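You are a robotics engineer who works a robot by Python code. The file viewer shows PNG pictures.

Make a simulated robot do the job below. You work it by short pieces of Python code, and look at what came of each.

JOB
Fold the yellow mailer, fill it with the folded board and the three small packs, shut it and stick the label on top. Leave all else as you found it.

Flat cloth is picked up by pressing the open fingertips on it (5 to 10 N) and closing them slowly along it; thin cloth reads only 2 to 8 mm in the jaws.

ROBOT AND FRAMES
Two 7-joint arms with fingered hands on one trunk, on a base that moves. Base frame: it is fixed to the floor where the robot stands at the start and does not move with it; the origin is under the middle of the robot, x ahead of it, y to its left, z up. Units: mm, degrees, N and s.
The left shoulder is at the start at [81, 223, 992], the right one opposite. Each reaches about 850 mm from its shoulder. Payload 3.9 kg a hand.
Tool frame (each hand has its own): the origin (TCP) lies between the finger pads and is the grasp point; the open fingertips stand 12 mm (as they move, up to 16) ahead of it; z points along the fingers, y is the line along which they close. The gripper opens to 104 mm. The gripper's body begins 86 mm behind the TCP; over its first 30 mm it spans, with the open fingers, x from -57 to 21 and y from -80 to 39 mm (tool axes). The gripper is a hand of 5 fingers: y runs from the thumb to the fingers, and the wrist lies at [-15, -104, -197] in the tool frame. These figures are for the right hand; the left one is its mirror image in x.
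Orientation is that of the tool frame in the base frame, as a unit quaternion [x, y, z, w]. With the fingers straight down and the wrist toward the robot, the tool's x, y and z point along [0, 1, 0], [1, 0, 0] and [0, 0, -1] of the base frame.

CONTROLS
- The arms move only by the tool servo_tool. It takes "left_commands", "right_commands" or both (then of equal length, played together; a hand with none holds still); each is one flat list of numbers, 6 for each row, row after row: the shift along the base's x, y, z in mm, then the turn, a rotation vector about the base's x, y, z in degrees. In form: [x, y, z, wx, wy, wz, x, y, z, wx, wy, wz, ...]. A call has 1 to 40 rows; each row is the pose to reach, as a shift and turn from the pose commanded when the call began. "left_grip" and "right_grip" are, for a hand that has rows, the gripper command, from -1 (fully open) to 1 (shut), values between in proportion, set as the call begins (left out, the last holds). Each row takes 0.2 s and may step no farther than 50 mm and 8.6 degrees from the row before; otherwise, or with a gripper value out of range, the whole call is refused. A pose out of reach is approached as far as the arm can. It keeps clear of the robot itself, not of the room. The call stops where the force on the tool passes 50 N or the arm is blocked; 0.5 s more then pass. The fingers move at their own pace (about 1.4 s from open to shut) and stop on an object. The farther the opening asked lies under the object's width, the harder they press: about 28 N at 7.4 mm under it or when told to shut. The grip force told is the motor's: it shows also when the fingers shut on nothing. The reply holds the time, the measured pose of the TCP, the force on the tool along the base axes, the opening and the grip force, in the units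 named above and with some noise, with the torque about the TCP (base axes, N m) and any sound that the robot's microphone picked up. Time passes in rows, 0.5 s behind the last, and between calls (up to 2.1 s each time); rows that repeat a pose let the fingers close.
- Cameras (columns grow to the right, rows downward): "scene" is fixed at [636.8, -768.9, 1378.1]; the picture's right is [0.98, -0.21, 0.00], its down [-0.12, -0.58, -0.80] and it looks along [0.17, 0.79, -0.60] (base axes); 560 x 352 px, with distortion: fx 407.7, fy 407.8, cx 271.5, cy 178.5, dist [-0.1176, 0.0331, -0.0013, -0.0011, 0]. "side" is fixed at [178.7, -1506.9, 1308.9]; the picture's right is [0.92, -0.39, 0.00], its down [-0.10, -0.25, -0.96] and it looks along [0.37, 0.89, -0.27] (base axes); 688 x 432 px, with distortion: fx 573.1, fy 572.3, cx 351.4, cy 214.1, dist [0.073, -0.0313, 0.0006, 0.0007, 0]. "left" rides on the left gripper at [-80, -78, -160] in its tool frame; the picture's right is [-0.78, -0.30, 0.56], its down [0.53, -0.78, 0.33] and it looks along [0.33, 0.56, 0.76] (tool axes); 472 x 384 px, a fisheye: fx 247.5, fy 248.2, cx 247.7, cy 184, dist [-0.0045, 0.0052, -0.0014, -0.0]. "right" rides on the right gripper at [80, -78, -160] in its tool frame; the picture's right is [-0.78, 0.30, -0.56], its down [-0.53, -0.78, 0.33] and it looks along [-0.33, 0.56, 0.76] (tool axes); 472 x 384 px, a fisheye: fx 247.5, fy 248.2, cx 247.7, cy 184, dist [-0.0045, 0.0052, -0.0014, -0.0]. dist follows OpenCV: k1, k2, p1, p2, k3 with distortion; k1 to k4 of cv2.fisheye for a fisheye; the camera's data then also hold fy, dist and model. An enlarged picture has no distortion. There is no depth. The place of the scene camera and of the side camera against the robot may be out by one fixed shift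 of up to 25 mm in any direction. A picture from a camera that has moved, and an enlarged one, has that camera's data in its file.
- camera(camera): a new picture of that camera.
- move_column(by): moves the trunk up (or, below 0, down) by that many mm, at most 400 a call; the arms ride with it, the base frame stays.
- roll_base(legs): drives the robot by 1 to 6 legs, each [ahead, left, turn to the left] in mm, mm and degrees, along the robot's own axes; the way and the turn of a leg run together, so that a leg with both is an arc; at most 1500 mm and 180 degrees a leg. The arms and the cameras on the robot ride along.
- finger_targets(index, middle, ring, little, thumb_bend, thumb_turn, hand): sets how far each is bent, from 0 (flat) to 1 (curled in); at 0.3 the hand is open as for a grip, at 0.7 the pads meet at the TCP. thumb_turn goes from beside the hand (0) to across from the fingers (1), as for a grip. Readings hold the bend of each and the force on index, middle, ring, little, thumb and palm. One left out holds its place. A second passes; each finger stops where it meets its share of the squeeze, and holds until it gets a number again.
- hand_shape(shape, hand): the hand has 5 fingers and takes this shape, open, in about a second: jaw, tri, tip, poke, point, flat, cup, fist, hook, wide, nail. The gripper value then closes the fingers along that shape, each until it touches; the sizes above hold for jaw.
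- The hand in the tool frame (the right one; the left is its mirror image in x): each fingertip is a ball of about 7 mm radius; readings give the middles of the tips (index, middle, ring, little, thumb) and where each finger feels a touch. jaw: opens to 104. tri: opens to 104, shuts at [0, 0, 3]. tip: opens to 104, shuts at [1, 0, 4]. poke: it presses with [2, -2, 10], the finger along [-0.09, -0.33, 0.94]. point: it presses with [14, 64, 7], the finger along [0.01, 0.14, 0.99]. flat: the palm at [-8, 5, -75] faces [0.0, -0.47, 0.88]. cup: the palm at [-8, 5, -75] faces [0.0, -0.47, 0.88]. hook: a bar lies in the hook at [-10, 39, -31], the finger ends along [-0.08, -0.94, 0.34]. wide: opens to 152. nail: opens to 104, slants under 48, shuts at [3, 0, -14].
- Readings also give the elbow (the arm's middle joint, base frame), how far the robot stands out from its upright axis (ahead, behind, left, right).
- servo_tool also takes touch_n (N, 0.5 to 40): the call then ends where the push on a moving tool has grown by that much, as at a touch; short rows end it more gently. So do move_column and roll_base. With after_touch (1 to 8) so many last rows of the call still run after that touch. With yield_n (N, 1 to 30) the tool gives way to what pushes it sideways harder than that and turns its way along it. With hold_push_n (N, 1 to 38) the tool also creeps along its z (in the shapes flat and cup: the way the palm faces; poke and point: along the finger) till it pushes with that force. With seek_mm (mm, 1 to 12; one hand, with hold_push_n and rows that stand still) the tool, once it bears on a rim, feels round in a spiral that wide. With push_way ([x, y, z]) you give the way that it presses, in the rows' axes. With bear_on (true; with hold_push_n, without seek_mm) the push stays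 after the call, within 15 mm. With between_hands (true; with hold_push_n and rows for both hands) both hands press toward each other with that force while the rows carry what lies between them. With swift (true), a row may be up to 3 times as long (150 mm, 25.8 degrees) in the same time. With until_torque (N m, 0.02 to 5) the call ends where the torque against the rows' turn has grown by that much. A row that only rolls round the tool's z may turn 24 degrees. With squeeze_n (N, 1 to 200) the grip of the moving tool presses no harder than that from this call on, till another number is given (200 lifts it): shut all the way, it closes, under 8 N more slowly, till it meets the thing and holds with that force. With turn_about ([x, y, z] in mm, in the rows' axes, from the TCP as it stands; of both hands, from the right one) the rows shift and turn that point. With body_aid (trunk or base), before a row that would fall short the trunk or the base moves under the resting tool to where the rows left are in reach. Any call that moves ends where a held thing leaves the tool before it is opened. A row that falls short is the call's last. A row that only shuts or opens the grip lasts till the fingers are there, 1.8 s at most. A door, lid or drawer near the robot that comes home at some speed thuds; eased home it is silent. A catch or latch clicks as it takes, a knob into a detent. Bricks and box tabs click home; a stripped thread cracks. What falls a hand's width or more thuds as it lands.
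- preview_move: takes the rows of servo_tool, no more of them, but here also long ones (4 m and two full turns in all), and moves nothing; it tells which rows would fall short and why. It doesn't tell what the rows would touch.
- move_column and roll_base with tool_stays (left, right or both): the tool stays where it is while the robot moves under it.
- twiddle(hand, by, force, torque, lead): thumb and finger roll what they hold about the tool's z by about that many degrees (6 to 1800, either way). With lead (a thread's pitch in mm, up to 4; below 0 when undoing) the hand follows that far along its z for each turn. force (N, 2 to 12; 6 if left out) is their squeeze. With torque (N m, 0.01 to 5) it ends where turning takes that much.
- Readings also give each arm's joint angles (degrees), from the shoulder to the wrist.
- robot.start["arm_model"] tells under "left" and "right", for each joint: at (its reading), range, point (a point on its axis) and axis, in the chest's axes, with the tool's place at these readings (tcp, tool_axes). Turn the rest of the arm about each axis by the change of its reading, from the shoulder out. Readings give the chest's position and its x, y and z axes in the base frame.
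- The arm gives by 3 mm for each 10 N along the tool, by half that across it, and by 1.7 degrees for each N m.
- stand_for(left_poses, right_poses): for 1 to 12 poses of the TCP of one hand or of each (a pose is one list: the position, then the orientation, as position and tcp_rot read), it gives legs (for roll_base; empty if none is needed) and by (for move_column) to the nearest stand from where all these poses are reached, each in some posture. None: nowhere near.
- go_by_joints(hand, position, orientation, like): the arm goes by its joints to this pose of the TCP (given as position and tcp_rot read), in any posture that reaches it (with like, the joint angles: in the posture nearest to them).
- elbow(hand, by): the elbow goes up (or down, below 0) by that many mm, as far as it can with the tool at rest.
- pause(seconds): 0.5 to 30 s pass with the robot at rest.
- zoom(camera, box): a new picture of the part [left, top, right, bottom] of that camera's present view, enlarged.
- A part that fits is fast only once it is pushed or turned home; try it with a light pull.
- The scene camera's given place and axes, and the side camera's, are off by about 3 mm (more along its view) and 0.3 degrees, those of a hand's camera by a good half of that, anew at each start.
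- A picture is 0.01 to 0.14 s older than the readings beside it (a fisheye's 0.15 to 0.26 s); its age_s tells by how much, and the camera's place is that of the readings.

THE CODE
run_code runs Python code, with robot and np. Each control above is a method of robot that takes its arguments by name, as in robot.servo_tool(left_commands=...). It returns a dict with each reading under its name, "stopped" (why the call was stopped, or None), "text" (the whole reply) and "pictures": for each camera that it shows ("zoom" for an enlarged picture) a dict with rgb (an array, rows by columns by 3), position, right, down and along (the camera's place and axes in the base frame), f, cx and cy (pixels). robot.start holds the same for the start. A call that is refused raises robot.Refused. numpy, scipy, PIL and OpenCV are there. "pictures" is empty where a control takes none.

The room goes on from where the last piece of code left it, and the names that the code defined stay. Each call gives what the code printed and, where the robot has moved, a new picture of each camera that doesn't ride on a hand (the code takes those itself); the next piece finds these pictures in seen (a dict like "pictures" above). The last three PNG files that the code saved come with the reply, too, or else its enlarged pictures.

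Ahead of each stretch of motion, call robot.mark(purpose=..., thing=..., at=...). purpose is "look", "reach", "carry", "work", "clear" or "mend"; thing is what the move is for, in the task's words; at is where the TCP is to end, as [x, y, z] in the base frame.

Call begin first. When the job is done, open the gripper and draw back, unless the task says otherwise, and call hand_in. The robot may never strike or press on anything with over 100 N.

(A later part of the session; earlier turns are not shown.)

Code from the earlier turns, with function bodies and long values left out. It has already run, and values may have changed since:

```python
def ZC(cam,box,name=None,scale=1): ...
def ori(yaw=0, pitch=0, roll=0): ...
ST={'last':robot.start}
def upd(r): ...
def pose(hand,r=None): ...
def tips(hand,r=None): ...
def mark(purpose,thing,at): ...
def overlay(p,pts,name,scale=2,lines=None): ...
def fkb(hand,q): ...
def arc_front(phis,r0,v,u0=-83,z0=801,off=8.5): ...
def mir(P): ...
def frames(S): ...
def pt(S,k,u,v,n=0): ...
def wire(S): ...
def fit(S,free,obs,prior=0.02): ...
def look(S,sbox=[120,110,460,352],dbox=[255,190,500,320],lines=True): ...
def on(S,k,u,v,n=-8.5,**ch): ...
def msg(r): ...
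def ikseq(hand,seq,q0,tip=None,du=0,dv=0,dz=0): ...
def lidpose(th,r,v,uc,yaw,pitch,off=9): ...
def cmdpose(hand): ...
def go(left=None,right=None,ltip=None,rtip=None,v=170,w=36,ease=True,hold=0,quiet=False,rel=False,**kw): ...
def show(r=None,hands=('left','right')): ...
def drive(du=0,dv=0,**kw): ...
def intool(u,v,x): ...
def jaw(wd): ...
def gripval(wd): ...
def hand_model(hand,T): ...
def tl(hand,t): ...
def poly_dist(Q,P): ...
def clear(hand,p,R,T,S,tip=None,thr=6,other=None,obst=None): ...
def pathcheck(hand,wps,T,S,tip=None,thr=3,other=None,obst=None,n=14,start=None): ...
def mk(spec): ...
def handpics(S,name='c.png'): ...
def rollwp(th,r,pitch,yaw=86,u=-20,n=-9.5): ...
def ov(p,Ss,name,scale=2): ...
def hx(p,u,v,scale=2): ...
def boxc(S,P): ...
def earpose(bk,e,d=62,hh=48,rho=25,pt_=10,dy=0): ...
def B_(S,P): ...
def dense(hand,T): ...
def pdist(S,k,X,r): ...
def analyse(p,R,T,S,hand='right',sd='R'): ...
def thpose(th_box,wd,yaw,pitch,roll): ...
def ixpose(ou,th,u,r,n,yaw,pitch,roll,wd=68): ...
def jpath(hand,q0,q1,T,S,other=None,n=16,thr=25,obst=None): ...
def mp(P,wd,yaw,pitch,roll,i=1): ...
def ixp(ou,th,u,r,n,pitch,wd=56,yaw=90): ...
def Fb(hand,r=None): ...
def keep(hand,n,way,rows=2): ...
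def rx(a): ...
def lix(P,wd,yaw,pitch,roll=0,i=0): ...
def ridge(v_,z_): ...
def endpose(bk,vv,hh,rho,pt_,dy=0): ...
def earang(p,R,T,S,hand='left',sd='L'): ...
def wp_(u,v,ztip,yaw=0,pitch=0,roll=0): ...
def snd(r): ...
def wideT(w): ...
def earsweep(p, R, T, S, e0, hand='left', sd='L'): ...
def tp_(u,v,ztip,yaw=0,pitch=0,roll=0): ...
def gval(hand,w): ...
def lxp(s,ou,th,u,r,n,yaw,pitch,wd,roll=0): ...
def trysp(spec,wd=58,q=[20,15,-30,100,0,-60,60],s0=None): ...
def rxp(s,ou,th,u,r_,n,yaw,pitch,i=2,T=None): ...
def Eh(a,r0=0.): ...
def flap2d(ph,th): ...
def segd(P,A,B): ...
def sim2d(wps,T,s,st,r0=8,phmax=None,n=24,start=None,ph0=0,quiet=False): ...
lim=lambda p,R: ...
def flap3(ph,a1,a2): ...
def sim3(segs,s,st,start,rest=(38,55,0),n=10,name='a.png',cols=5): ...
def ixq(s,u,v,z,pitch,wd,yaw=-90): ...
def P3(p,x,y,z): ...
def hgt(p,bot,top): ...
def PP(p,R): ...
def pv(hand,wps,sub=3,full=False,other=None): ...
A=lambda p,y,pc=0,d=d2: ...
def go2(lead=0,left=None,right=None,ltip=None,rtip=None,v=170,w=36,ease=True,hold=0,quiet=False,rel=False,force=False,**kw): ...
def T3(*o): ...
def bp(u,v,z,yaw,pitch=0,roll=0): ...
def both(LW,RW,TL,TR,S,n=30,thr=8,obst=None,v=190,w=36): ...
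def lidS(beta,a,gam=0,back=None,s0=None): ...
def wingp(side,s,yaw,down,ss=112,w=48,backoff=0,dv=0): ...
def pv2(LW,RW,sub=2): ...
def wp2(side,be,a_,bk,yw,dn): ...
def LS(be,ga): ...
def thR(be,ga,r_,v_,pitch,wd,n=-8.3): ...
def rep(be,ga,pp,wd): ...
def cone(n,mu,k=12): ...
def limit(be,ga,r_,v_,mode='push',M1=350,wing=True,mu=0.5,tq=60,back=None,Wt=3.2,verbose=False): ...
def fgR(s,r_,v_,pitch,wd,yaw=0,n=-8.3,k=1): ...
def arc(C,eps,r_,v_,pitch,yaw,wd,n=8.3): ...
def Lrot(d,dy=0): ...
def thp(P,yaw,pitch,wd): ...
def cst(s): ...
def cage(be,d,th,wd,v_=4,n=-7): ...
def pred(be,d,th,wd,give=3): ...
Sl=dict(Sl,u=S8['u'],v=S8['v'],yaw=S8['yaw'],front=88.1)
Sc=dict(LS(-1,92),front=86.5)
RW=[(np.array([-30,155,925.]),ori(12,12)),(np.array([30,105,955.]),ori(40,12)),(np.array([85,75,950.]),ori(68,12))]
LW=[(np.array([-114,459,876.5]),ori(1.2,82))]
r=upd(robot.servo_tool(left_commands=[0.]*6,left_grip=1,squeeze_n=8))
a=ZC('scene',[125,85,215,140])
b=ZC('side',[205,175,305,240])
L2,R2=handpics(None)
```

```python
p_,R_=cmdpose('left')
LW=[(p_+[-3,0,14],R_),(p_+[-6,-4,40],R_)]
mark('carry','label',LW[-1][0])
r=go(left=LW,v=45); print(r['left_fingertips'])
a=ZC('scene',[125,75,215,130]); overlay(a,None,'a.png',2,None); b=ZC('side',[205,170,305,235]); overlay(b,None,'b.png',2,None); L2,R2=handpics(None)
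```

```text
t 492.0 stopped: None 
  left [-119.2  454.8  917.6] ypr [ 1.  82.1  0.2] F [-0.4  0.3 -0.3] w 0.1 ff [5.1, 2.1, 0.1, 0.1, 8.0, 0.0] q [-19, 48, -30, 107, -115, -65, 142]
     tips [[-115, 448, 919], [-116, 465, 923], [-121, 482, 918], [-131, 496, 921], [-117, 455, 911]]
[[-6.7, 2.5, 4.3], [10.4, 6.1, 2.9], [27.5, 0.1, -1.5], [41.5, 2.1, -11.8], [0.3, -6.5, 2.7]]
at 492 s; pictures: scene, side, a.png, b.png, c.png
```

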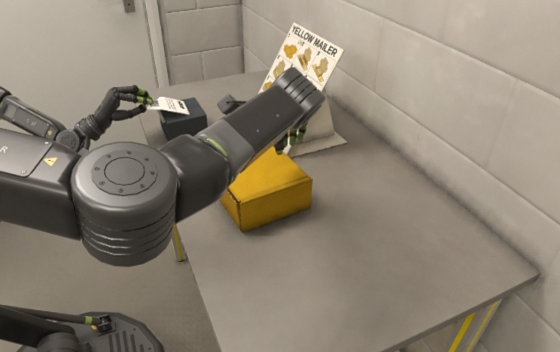

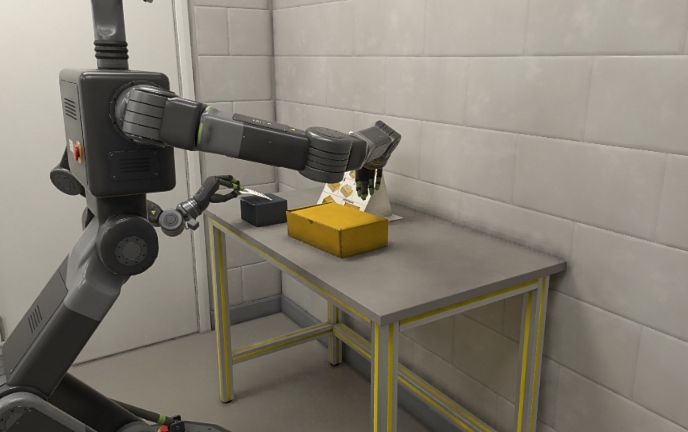

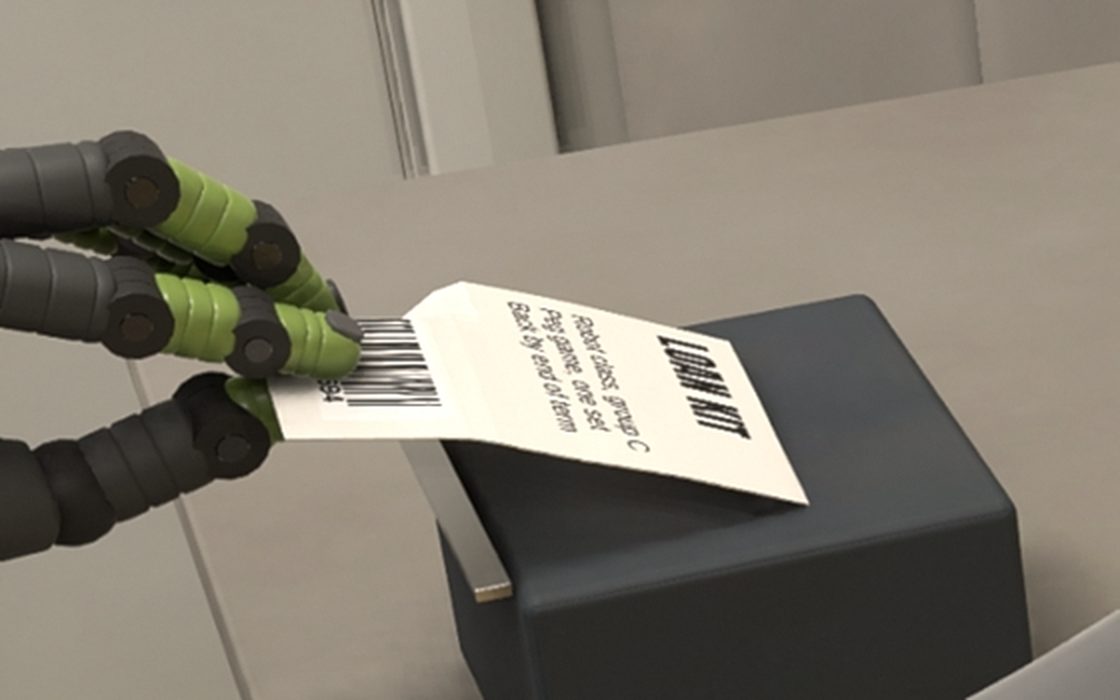

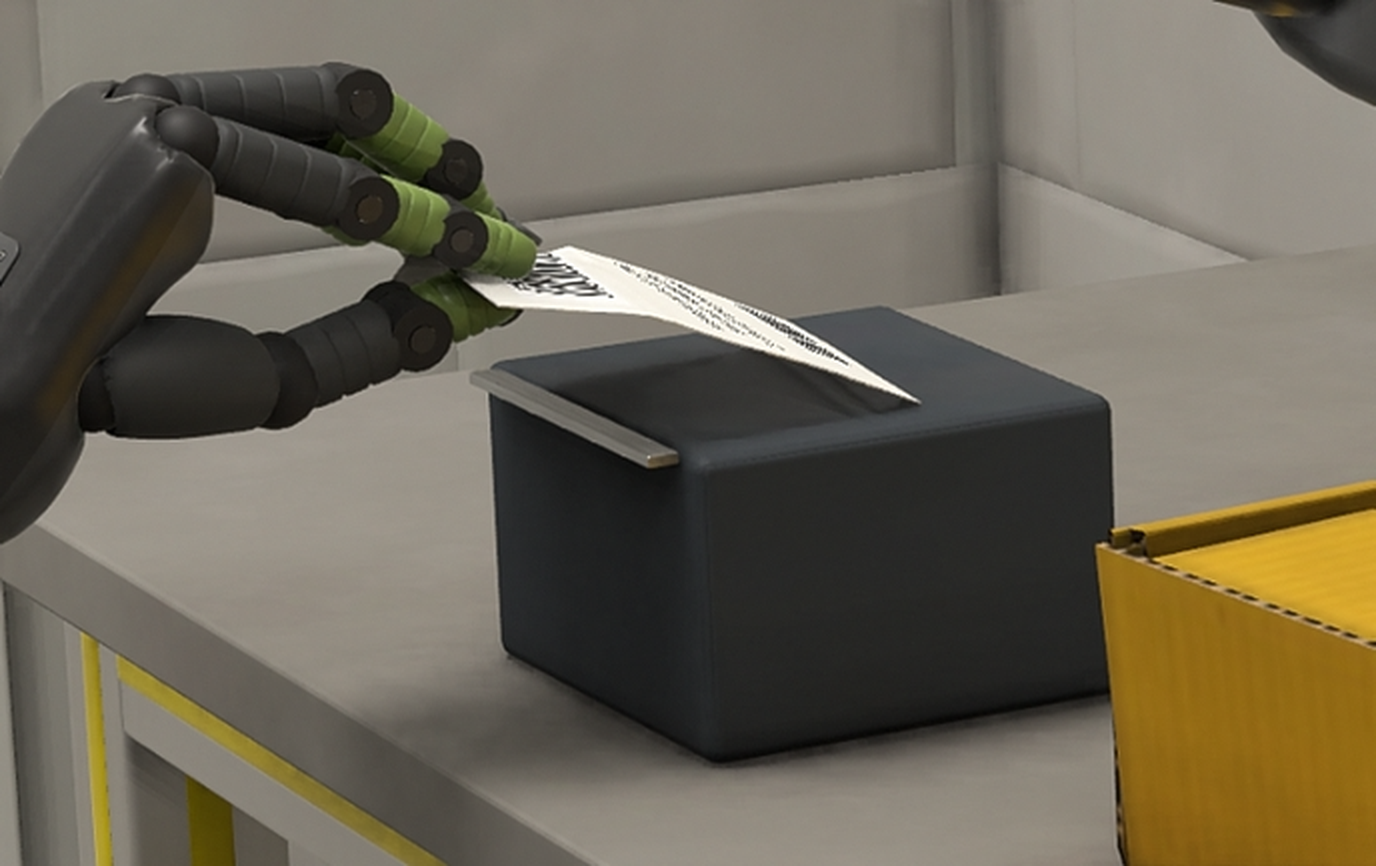

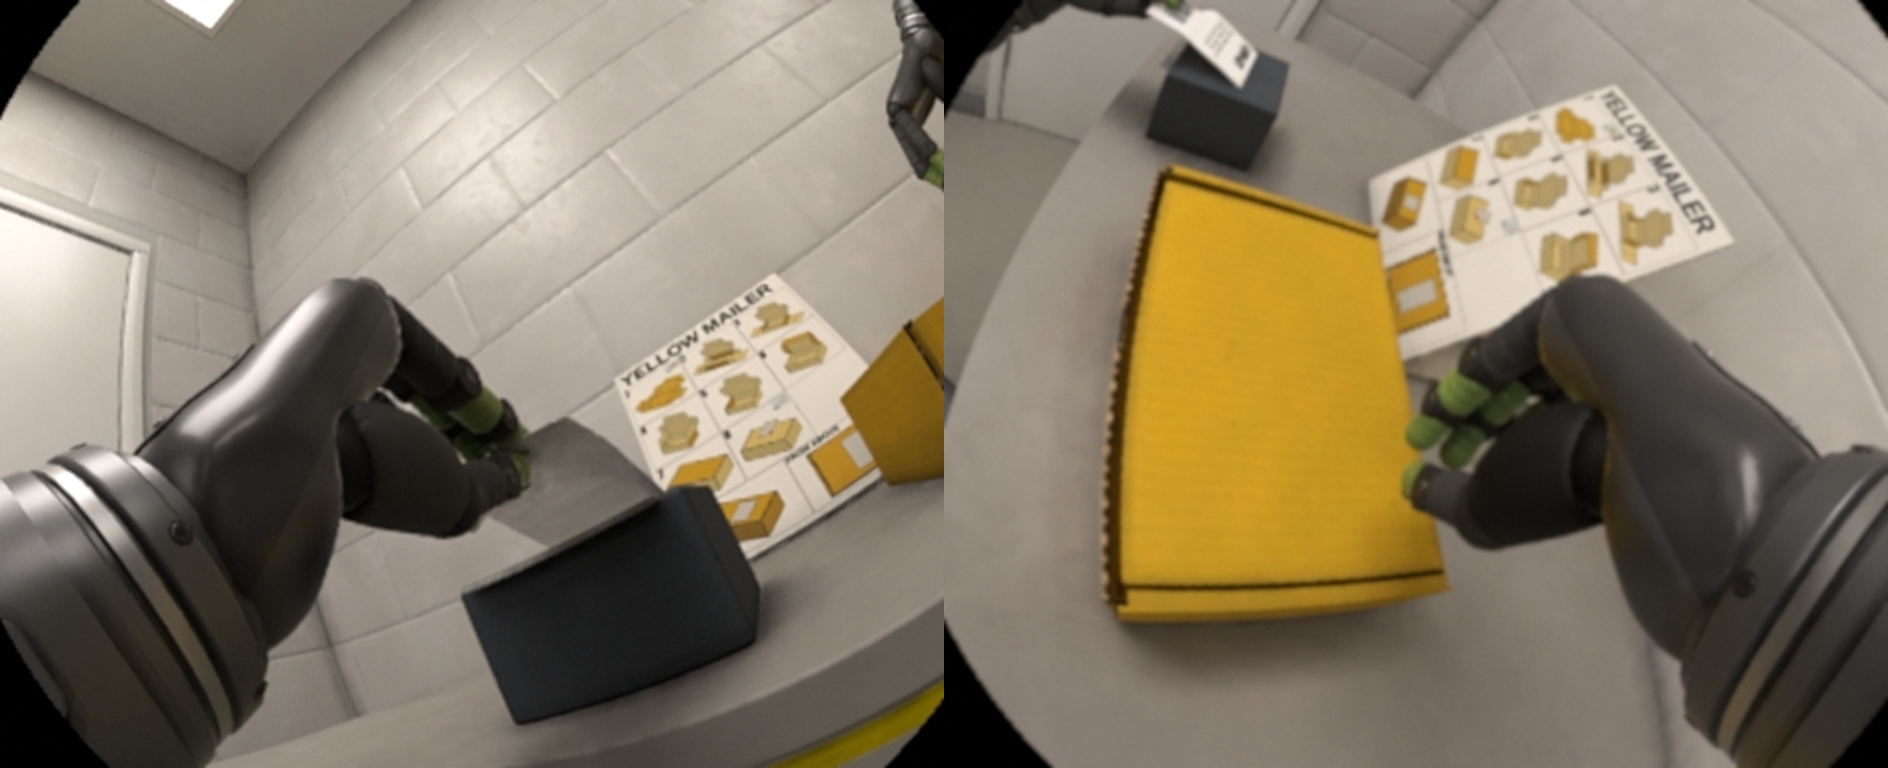

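```python
LW=[(np.array([-118,445,962.]),ori(1.5,84)),(np.array([-80,340,985.]),ori(3,86)),(np.array([-8,165,972.]),ori(5.7,86))]
ORh=('right',*pose('right'),np.array(ST['last']['right_fingertips']))
pathcheck('left',LW,jaw(0),Sc,thr=8,other=ORh)
mark('carry','label',B_(Sl,(-47,-23,110)))
r=go(left=LW,v=130); print(r['left_fingertips'])
a=ZC('scene',[190,100,340,240]); overlay(a,None,'a.png',2,None); b=ZC('side',[260,155,400,255]); overlay(b,None,'b.png',2,None); L2,R2=handpics(None)
```

```text
left path: clear
t 495.9 stopped: None 
  left [ -7.4 162.  971.8] ypr [ 5.4 86.1 -0.1] F [ 0.4  1.  -0.2] w 0.1 ff [4.5, 2.6, 0.1, 0.0, 6.7, 0.0] q [10, 2, -45, 89, -121, -56, 110]
     tips [[-2, 156, 974], [-5, 174, 976], [-12, 189, 972], [-23, 202, 975], [-5, 162, 965]]
[[-6.7, 2.5, 4.3], [11.3, 4.2, 3.1], [27.5, 0.1, -1.5], [41.5, 2.1, -11.8], [0.3, -6.5, 2.7]]
at 496 s; pictures: scene, side, a.png, b.png, c.png
```

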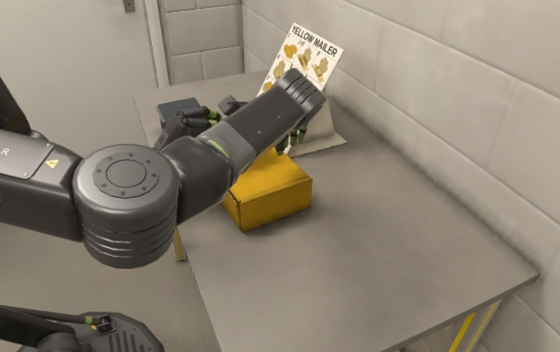

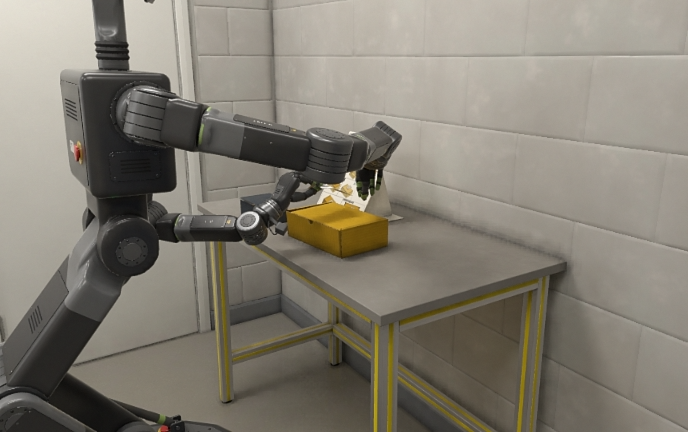

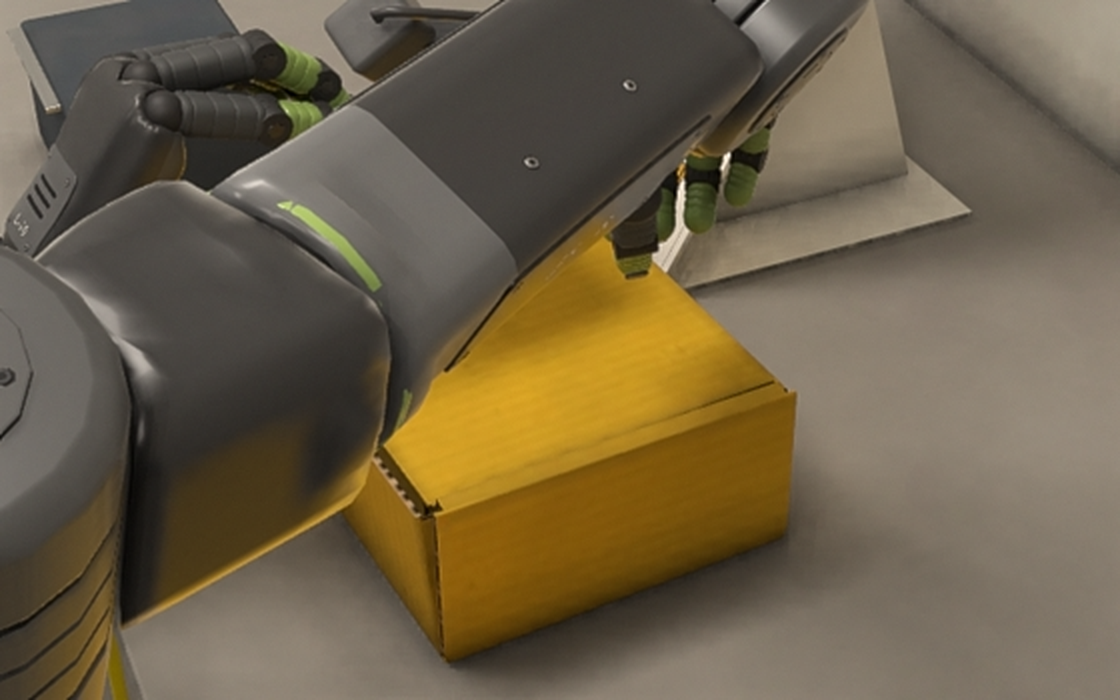

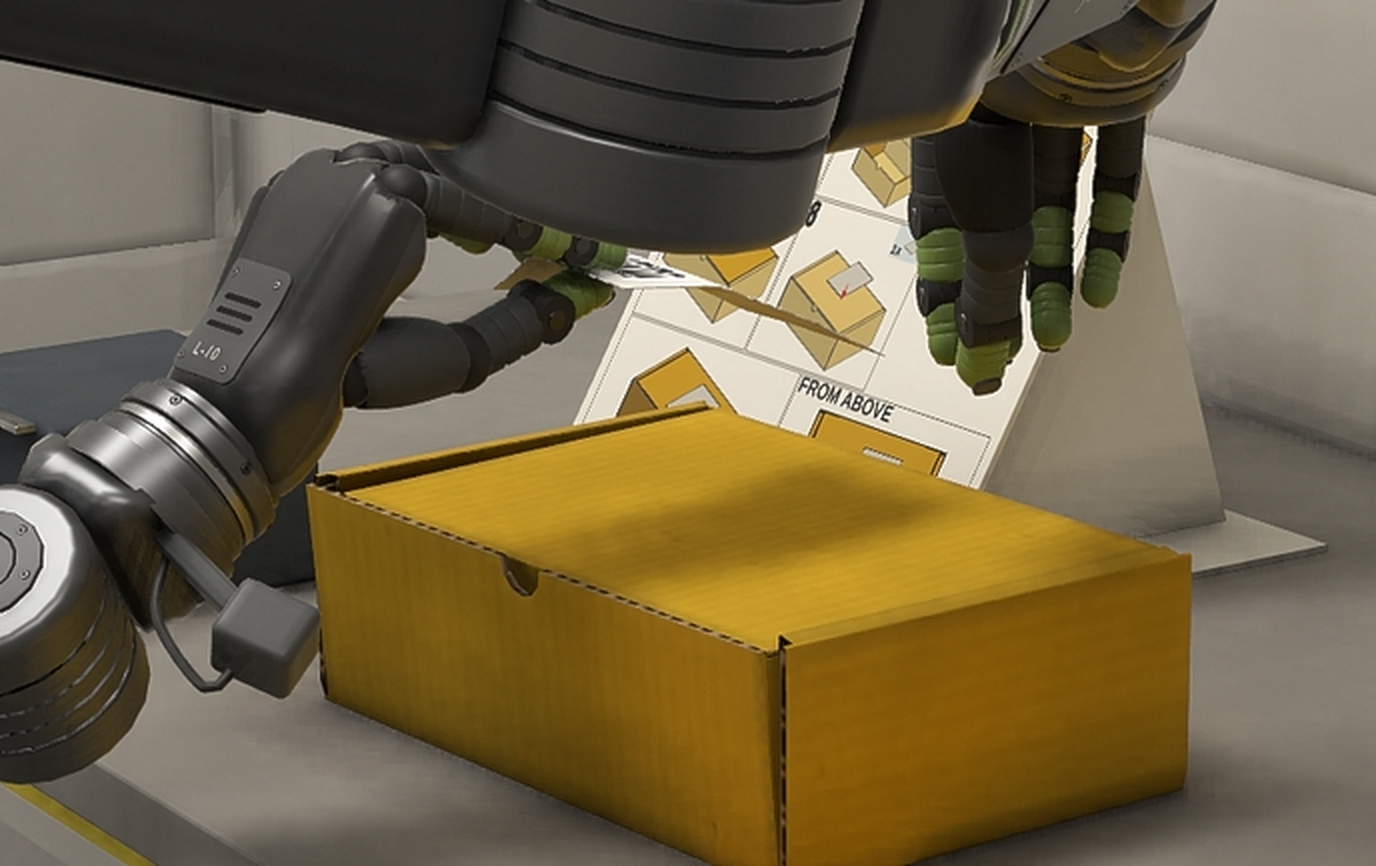

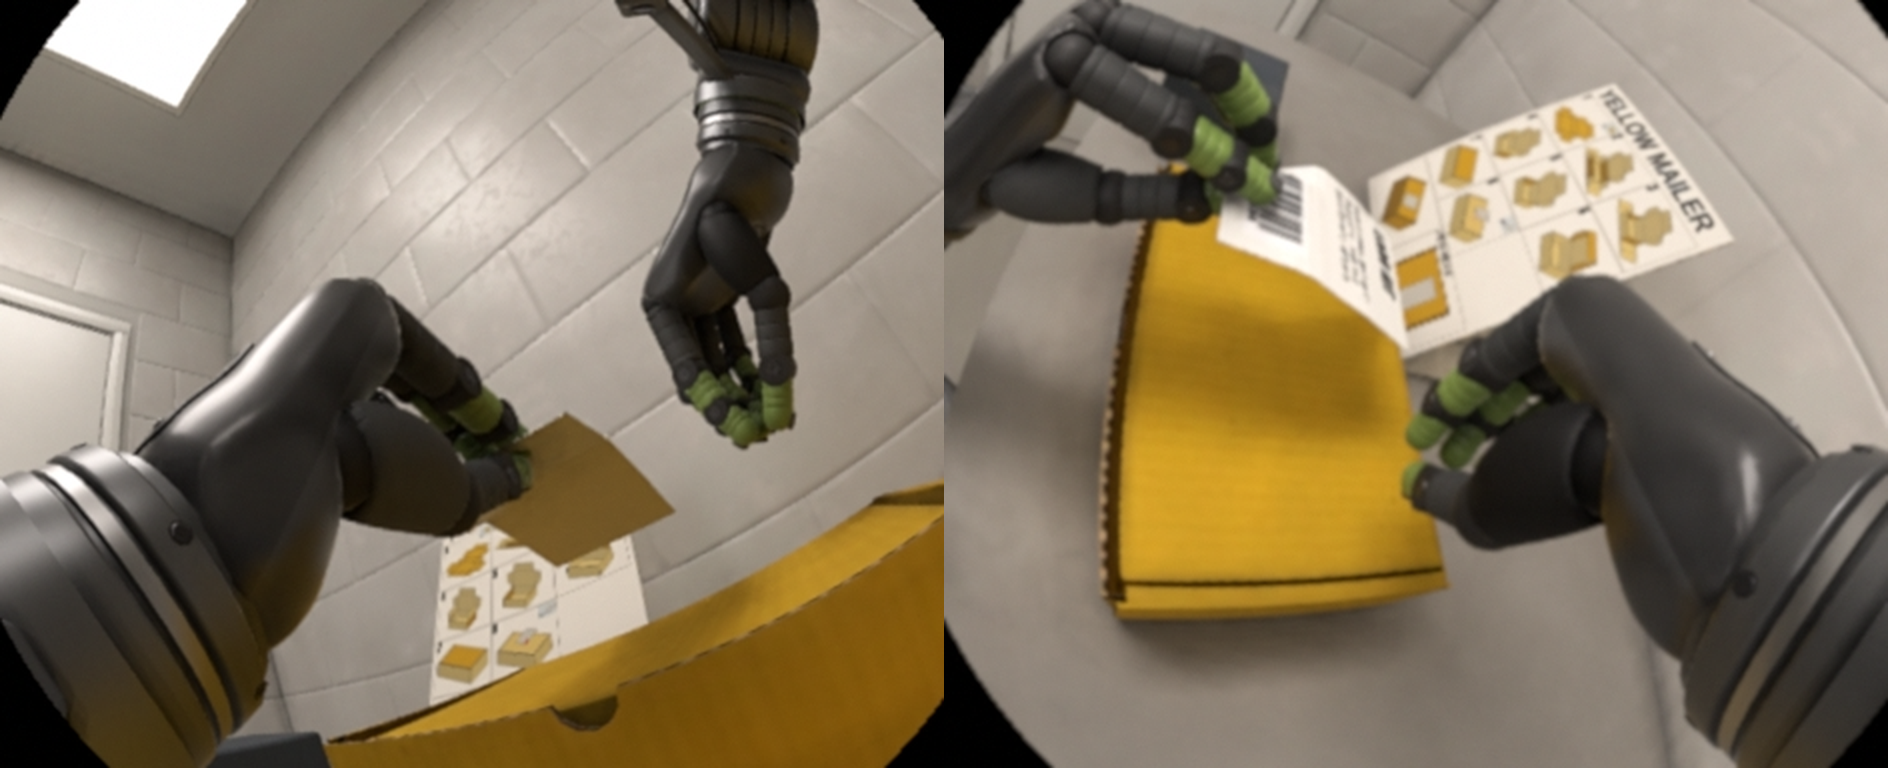

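```python
zl=ZC('left',[220,185,360,300]); overlay(zl,None,'a.png',2,None)
zr=ZC('right',[115,65,255,190]); overlay(zr,None,'b.png',2,None)
zs=ZC('side',[305,172,360,200]); overlay(zs,None,'c.png',2,None)
```

```text
at 496 s; pictures: a.png, b.png, c.png
```

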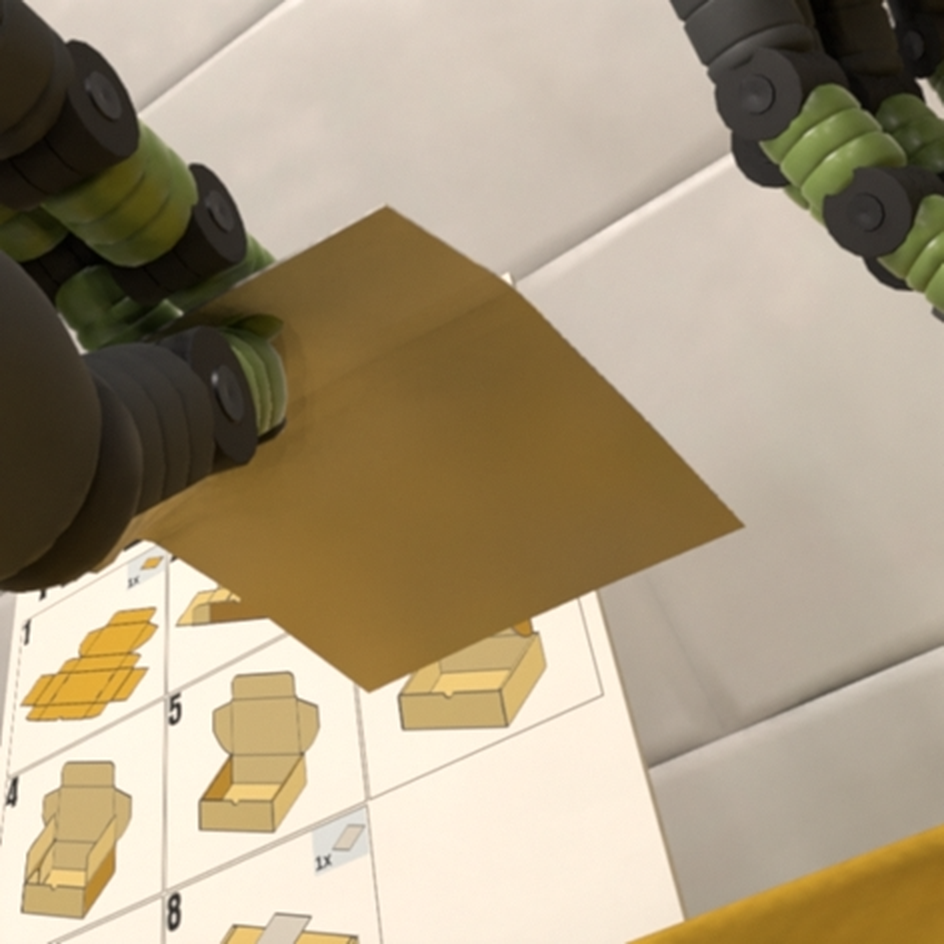

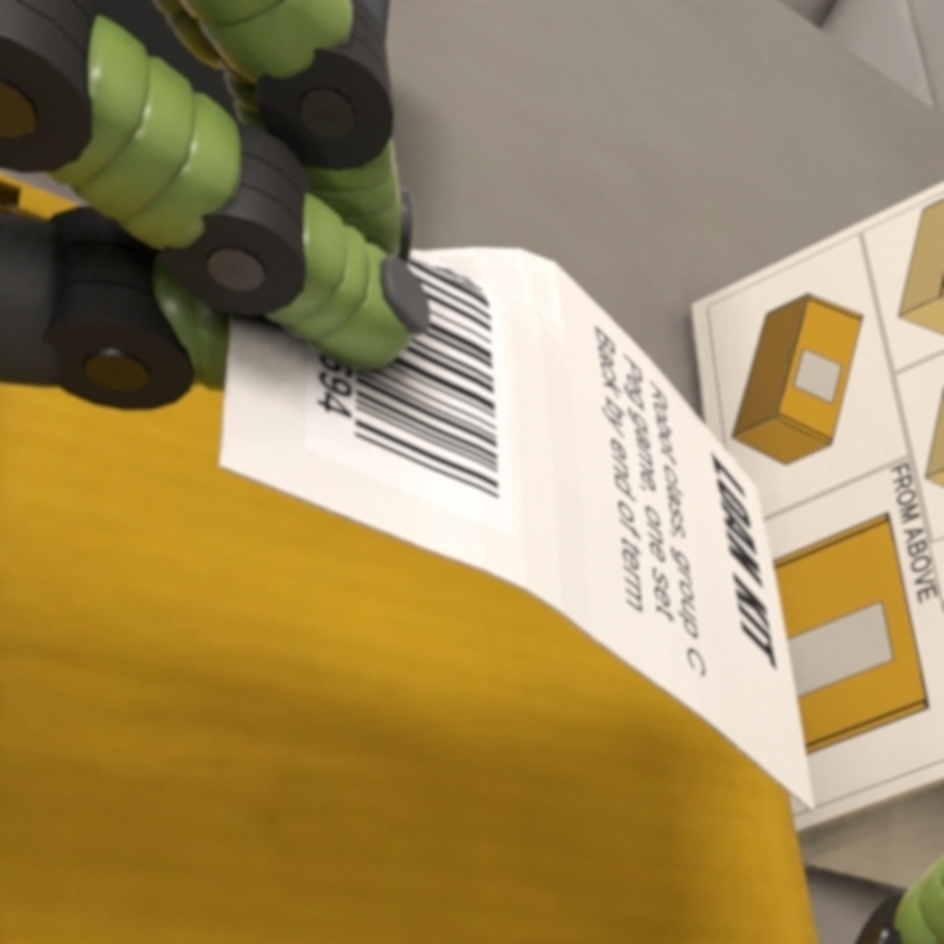

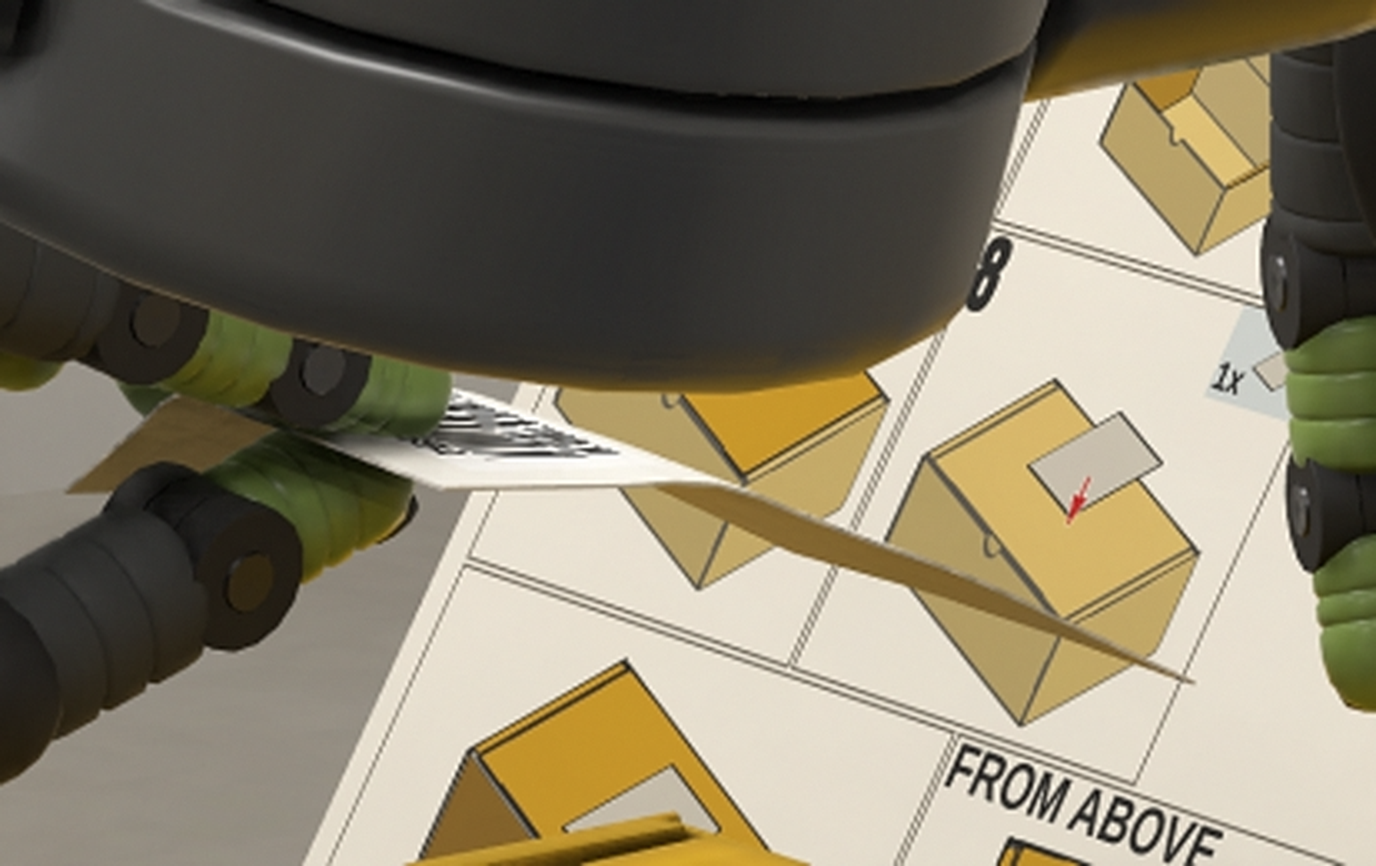

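```python
FR=T3((zl,387,205),(zr,219,465),(zs,442,489)); RR=T3((zl,746,526),(zr,814,806),(zs,1195,684)); RLc=T3((zl,369,692),(zr,757,490)); KR=T3((zl,510,284),(zr,530,590),(zs,722,486))
for nm,x in (('FR',FR),('KR',KR),('RR',RR),('RL',RLc)): print(nm,x,boxc(Sl,x[0]).round(1))
print('TCP',boxc(Sl,pose('left')[0]).round(1),'len',np.linalg.norm(FR[0]-KR[0])+np.linalg.norm(RR[0]-KR[0]),'wid',np.linalg.norm(RR[0]-RLc[0]))
L2,R2=handpics(Sc); overlay(b,None,'b.png',2,wire(Sc))
for nm,xy in (('lid FL',(1168-944,181)),('lid RL',(1380-944,240)),('lid FR',(1121-944,583)),('lid RR',(1440-944,568))): print(nm,boxc(Sl,P3(R2,*xy,878.5)).round(1))
```

```text
FR (array([-13.4, 126.4, 970.5]), [0.6, 1.1, 1.3]) [-62.7 -22.2 169.5]
KR (array([ 24.3, 129.8, 966. ]), [1.1, 0.9, 1.8]) [-24.9 -22.5 165. ]
RR (array([ 92. , 136.9, 932.8]), [1.0, 1.6, 1.6]) [ 43.2 -22.2 131.8]
RL (array([ 85. , 211.3, 935.4]), [0.0, 0.0]) [ 43.6  52.5 134.4]
TCP [-53.2  12.6 170.8] len 113.85553759382432 wid 74.77379220020876
lid FL [-79.3 115.4  77.5]
lid RL [ 83.5 120.6  77.5]
lid FR [ -81.  -118.1   77.5]
lid RR [  79.3 -117.3   77.5]
at 496 s; pictures: c.png, b.png
```

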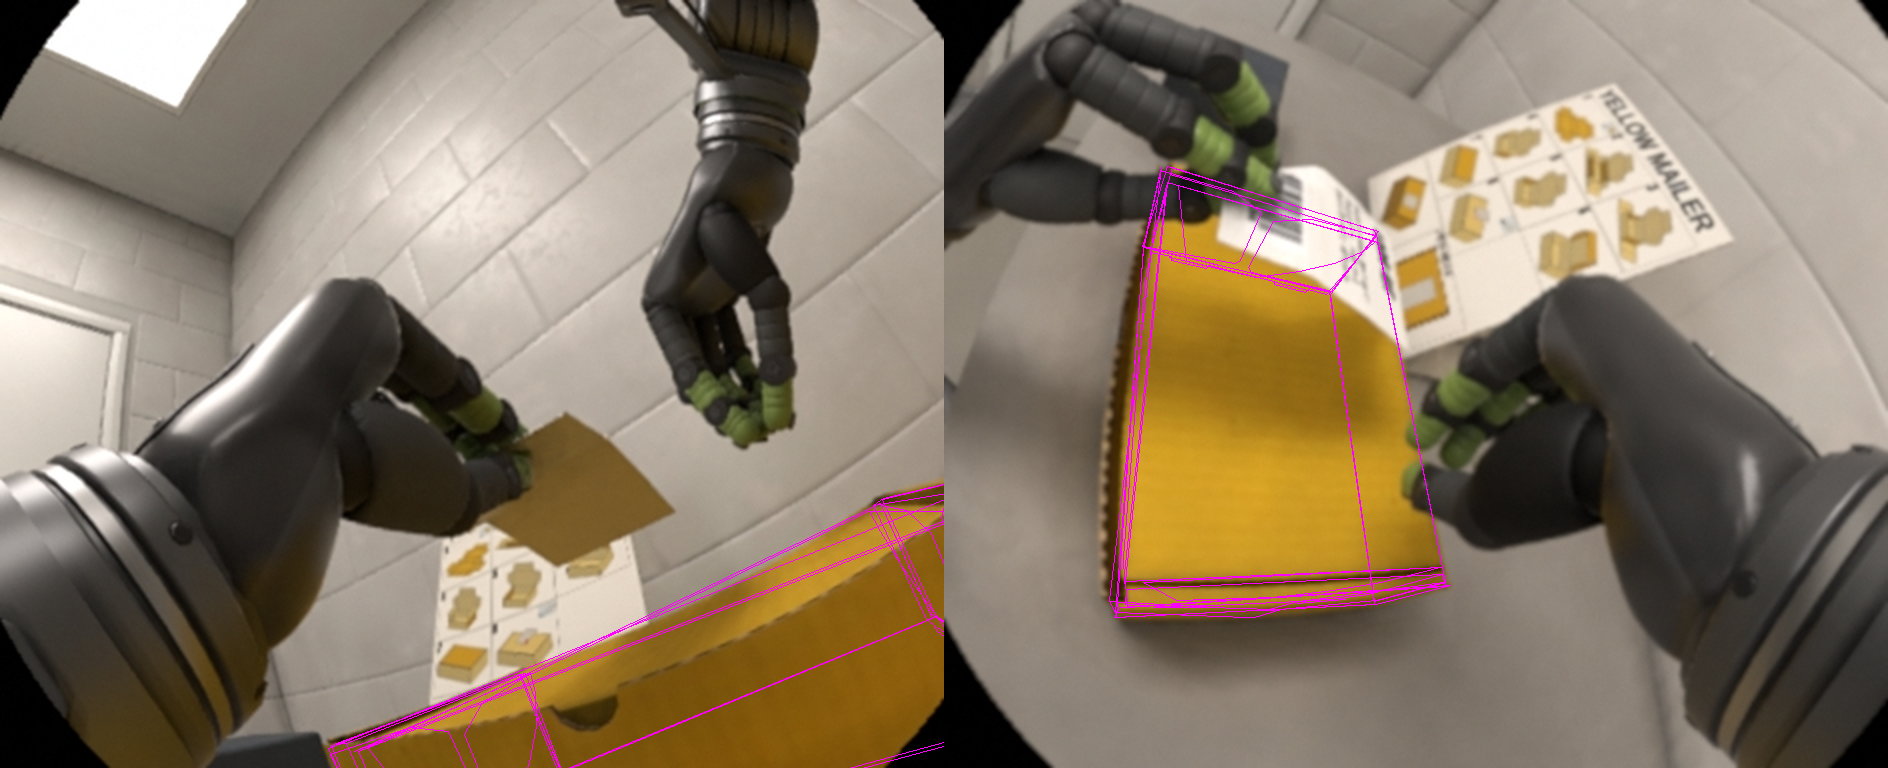

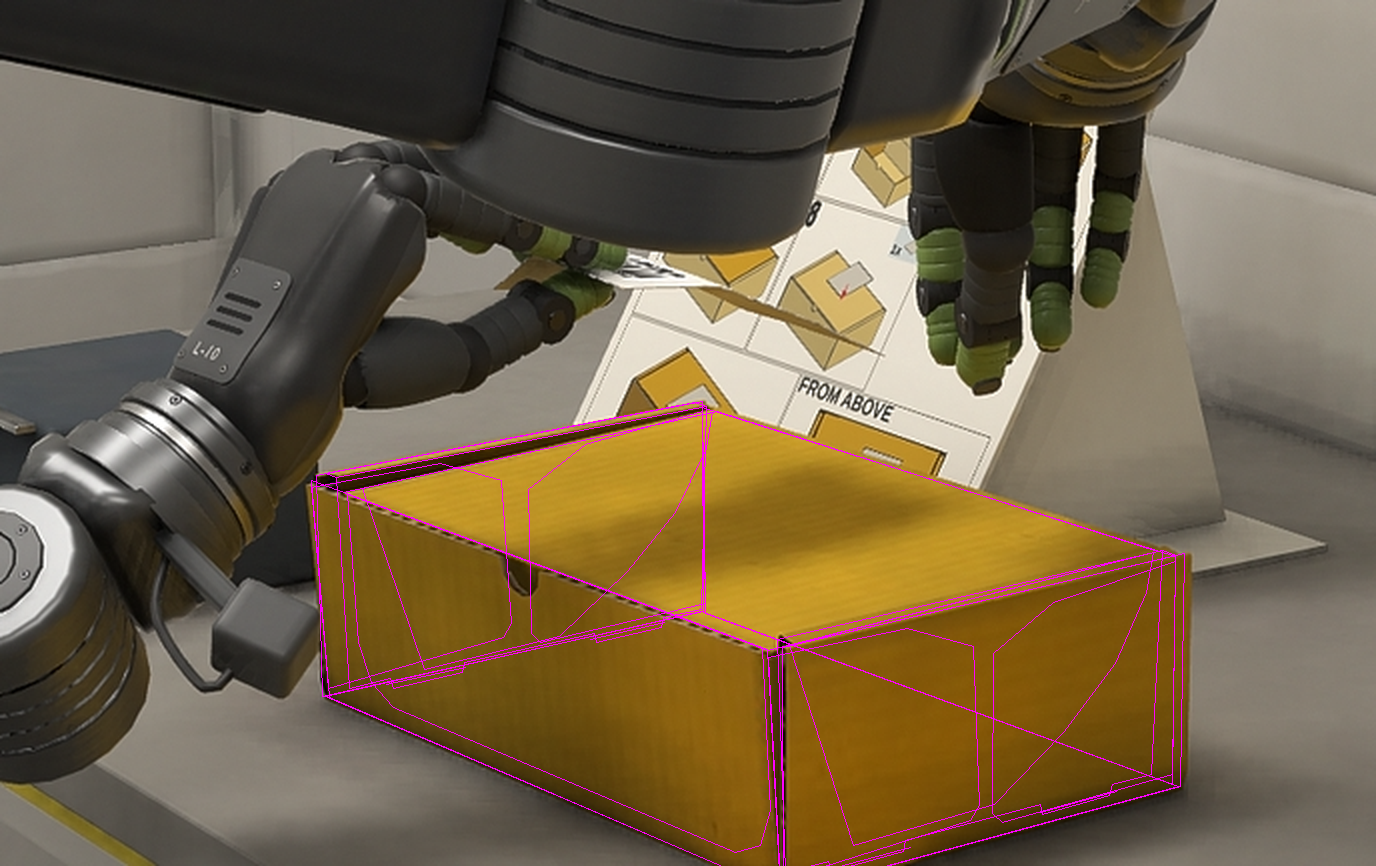

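```python
yb=Sl['yaw']
LW=[(B_(Sl,(-38,-12,158)),ori(yb-0.3,78)),(B_(Sl,(-32,-22.8,143)),ori(yb-0.3,72))]
RW=[(B_(Sl,(48,-62,128)),ori(70,6))]
print(clear('right',*RW[-1],jaw(3),Sc,other=('left',*LW[-1],jaw(0)),thr=10))
for z_,u_ in((133,-31),(118,-38),(114,-39)): print(z_,clear('left',B_(Sl,(u_,-22.8,z_)),ori(yb,72),jaw(0),Sc,thr=12,other=('right',B_(Sl,(40,-20,88)),ori(70,4),jaw(3))))
mark('carry','label',B_(Sl,(-39,-22.8,116)))
r=go(left=LW,right=RW,v=60,w=20,hold=1)
zl=ZC('left',[220,185,380,320]); overlay(zl,None,'a.png',2,None)
zr=ZC('right',[110,100,280,270]); overlay(zr,None,'b.png',2,None)
zs=ZC('side',[300,180,370,222]); overlay(zs,None,'c.png',2,None)
```

```text
133 
118 front/thumb1 9
114 front/thumb1 6, lid/thumb2 11, tuck/thumb2 11
t 498.4 stopped: None 
  left [ 17.  127.9 944.3] ypr [ 5.9 71.6  0.3] F [ 0.1 -0.   0.1] w 0.1 ff [4.5, 2.6, 0.0, 0.1, 6.7, 0.0] q [13, -4, -47, 87, -101, -54, 94]
     tips [[23, 122, 945], [20, 140, 947], [13, 155, 945], [2, 168, 950], [17, 128, 937]]
  right [101.8  98.8 930.7] ypr [69.9  6.  -0.2] F [-0.5  0.5  0.5] w 3.2 ff [0.0, 0.1, 0.0, 0.0, 0.0, 0.0] q [77, 22, -79, 58, 105, -55, -46]
     tips [[100, 110, 928], [115, 104, 928], [130, 98, 931], [146, 93, 944], [99, 90, 926]]
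at 498 s; pictures: scene, side, a.png, b.png, c.png
```

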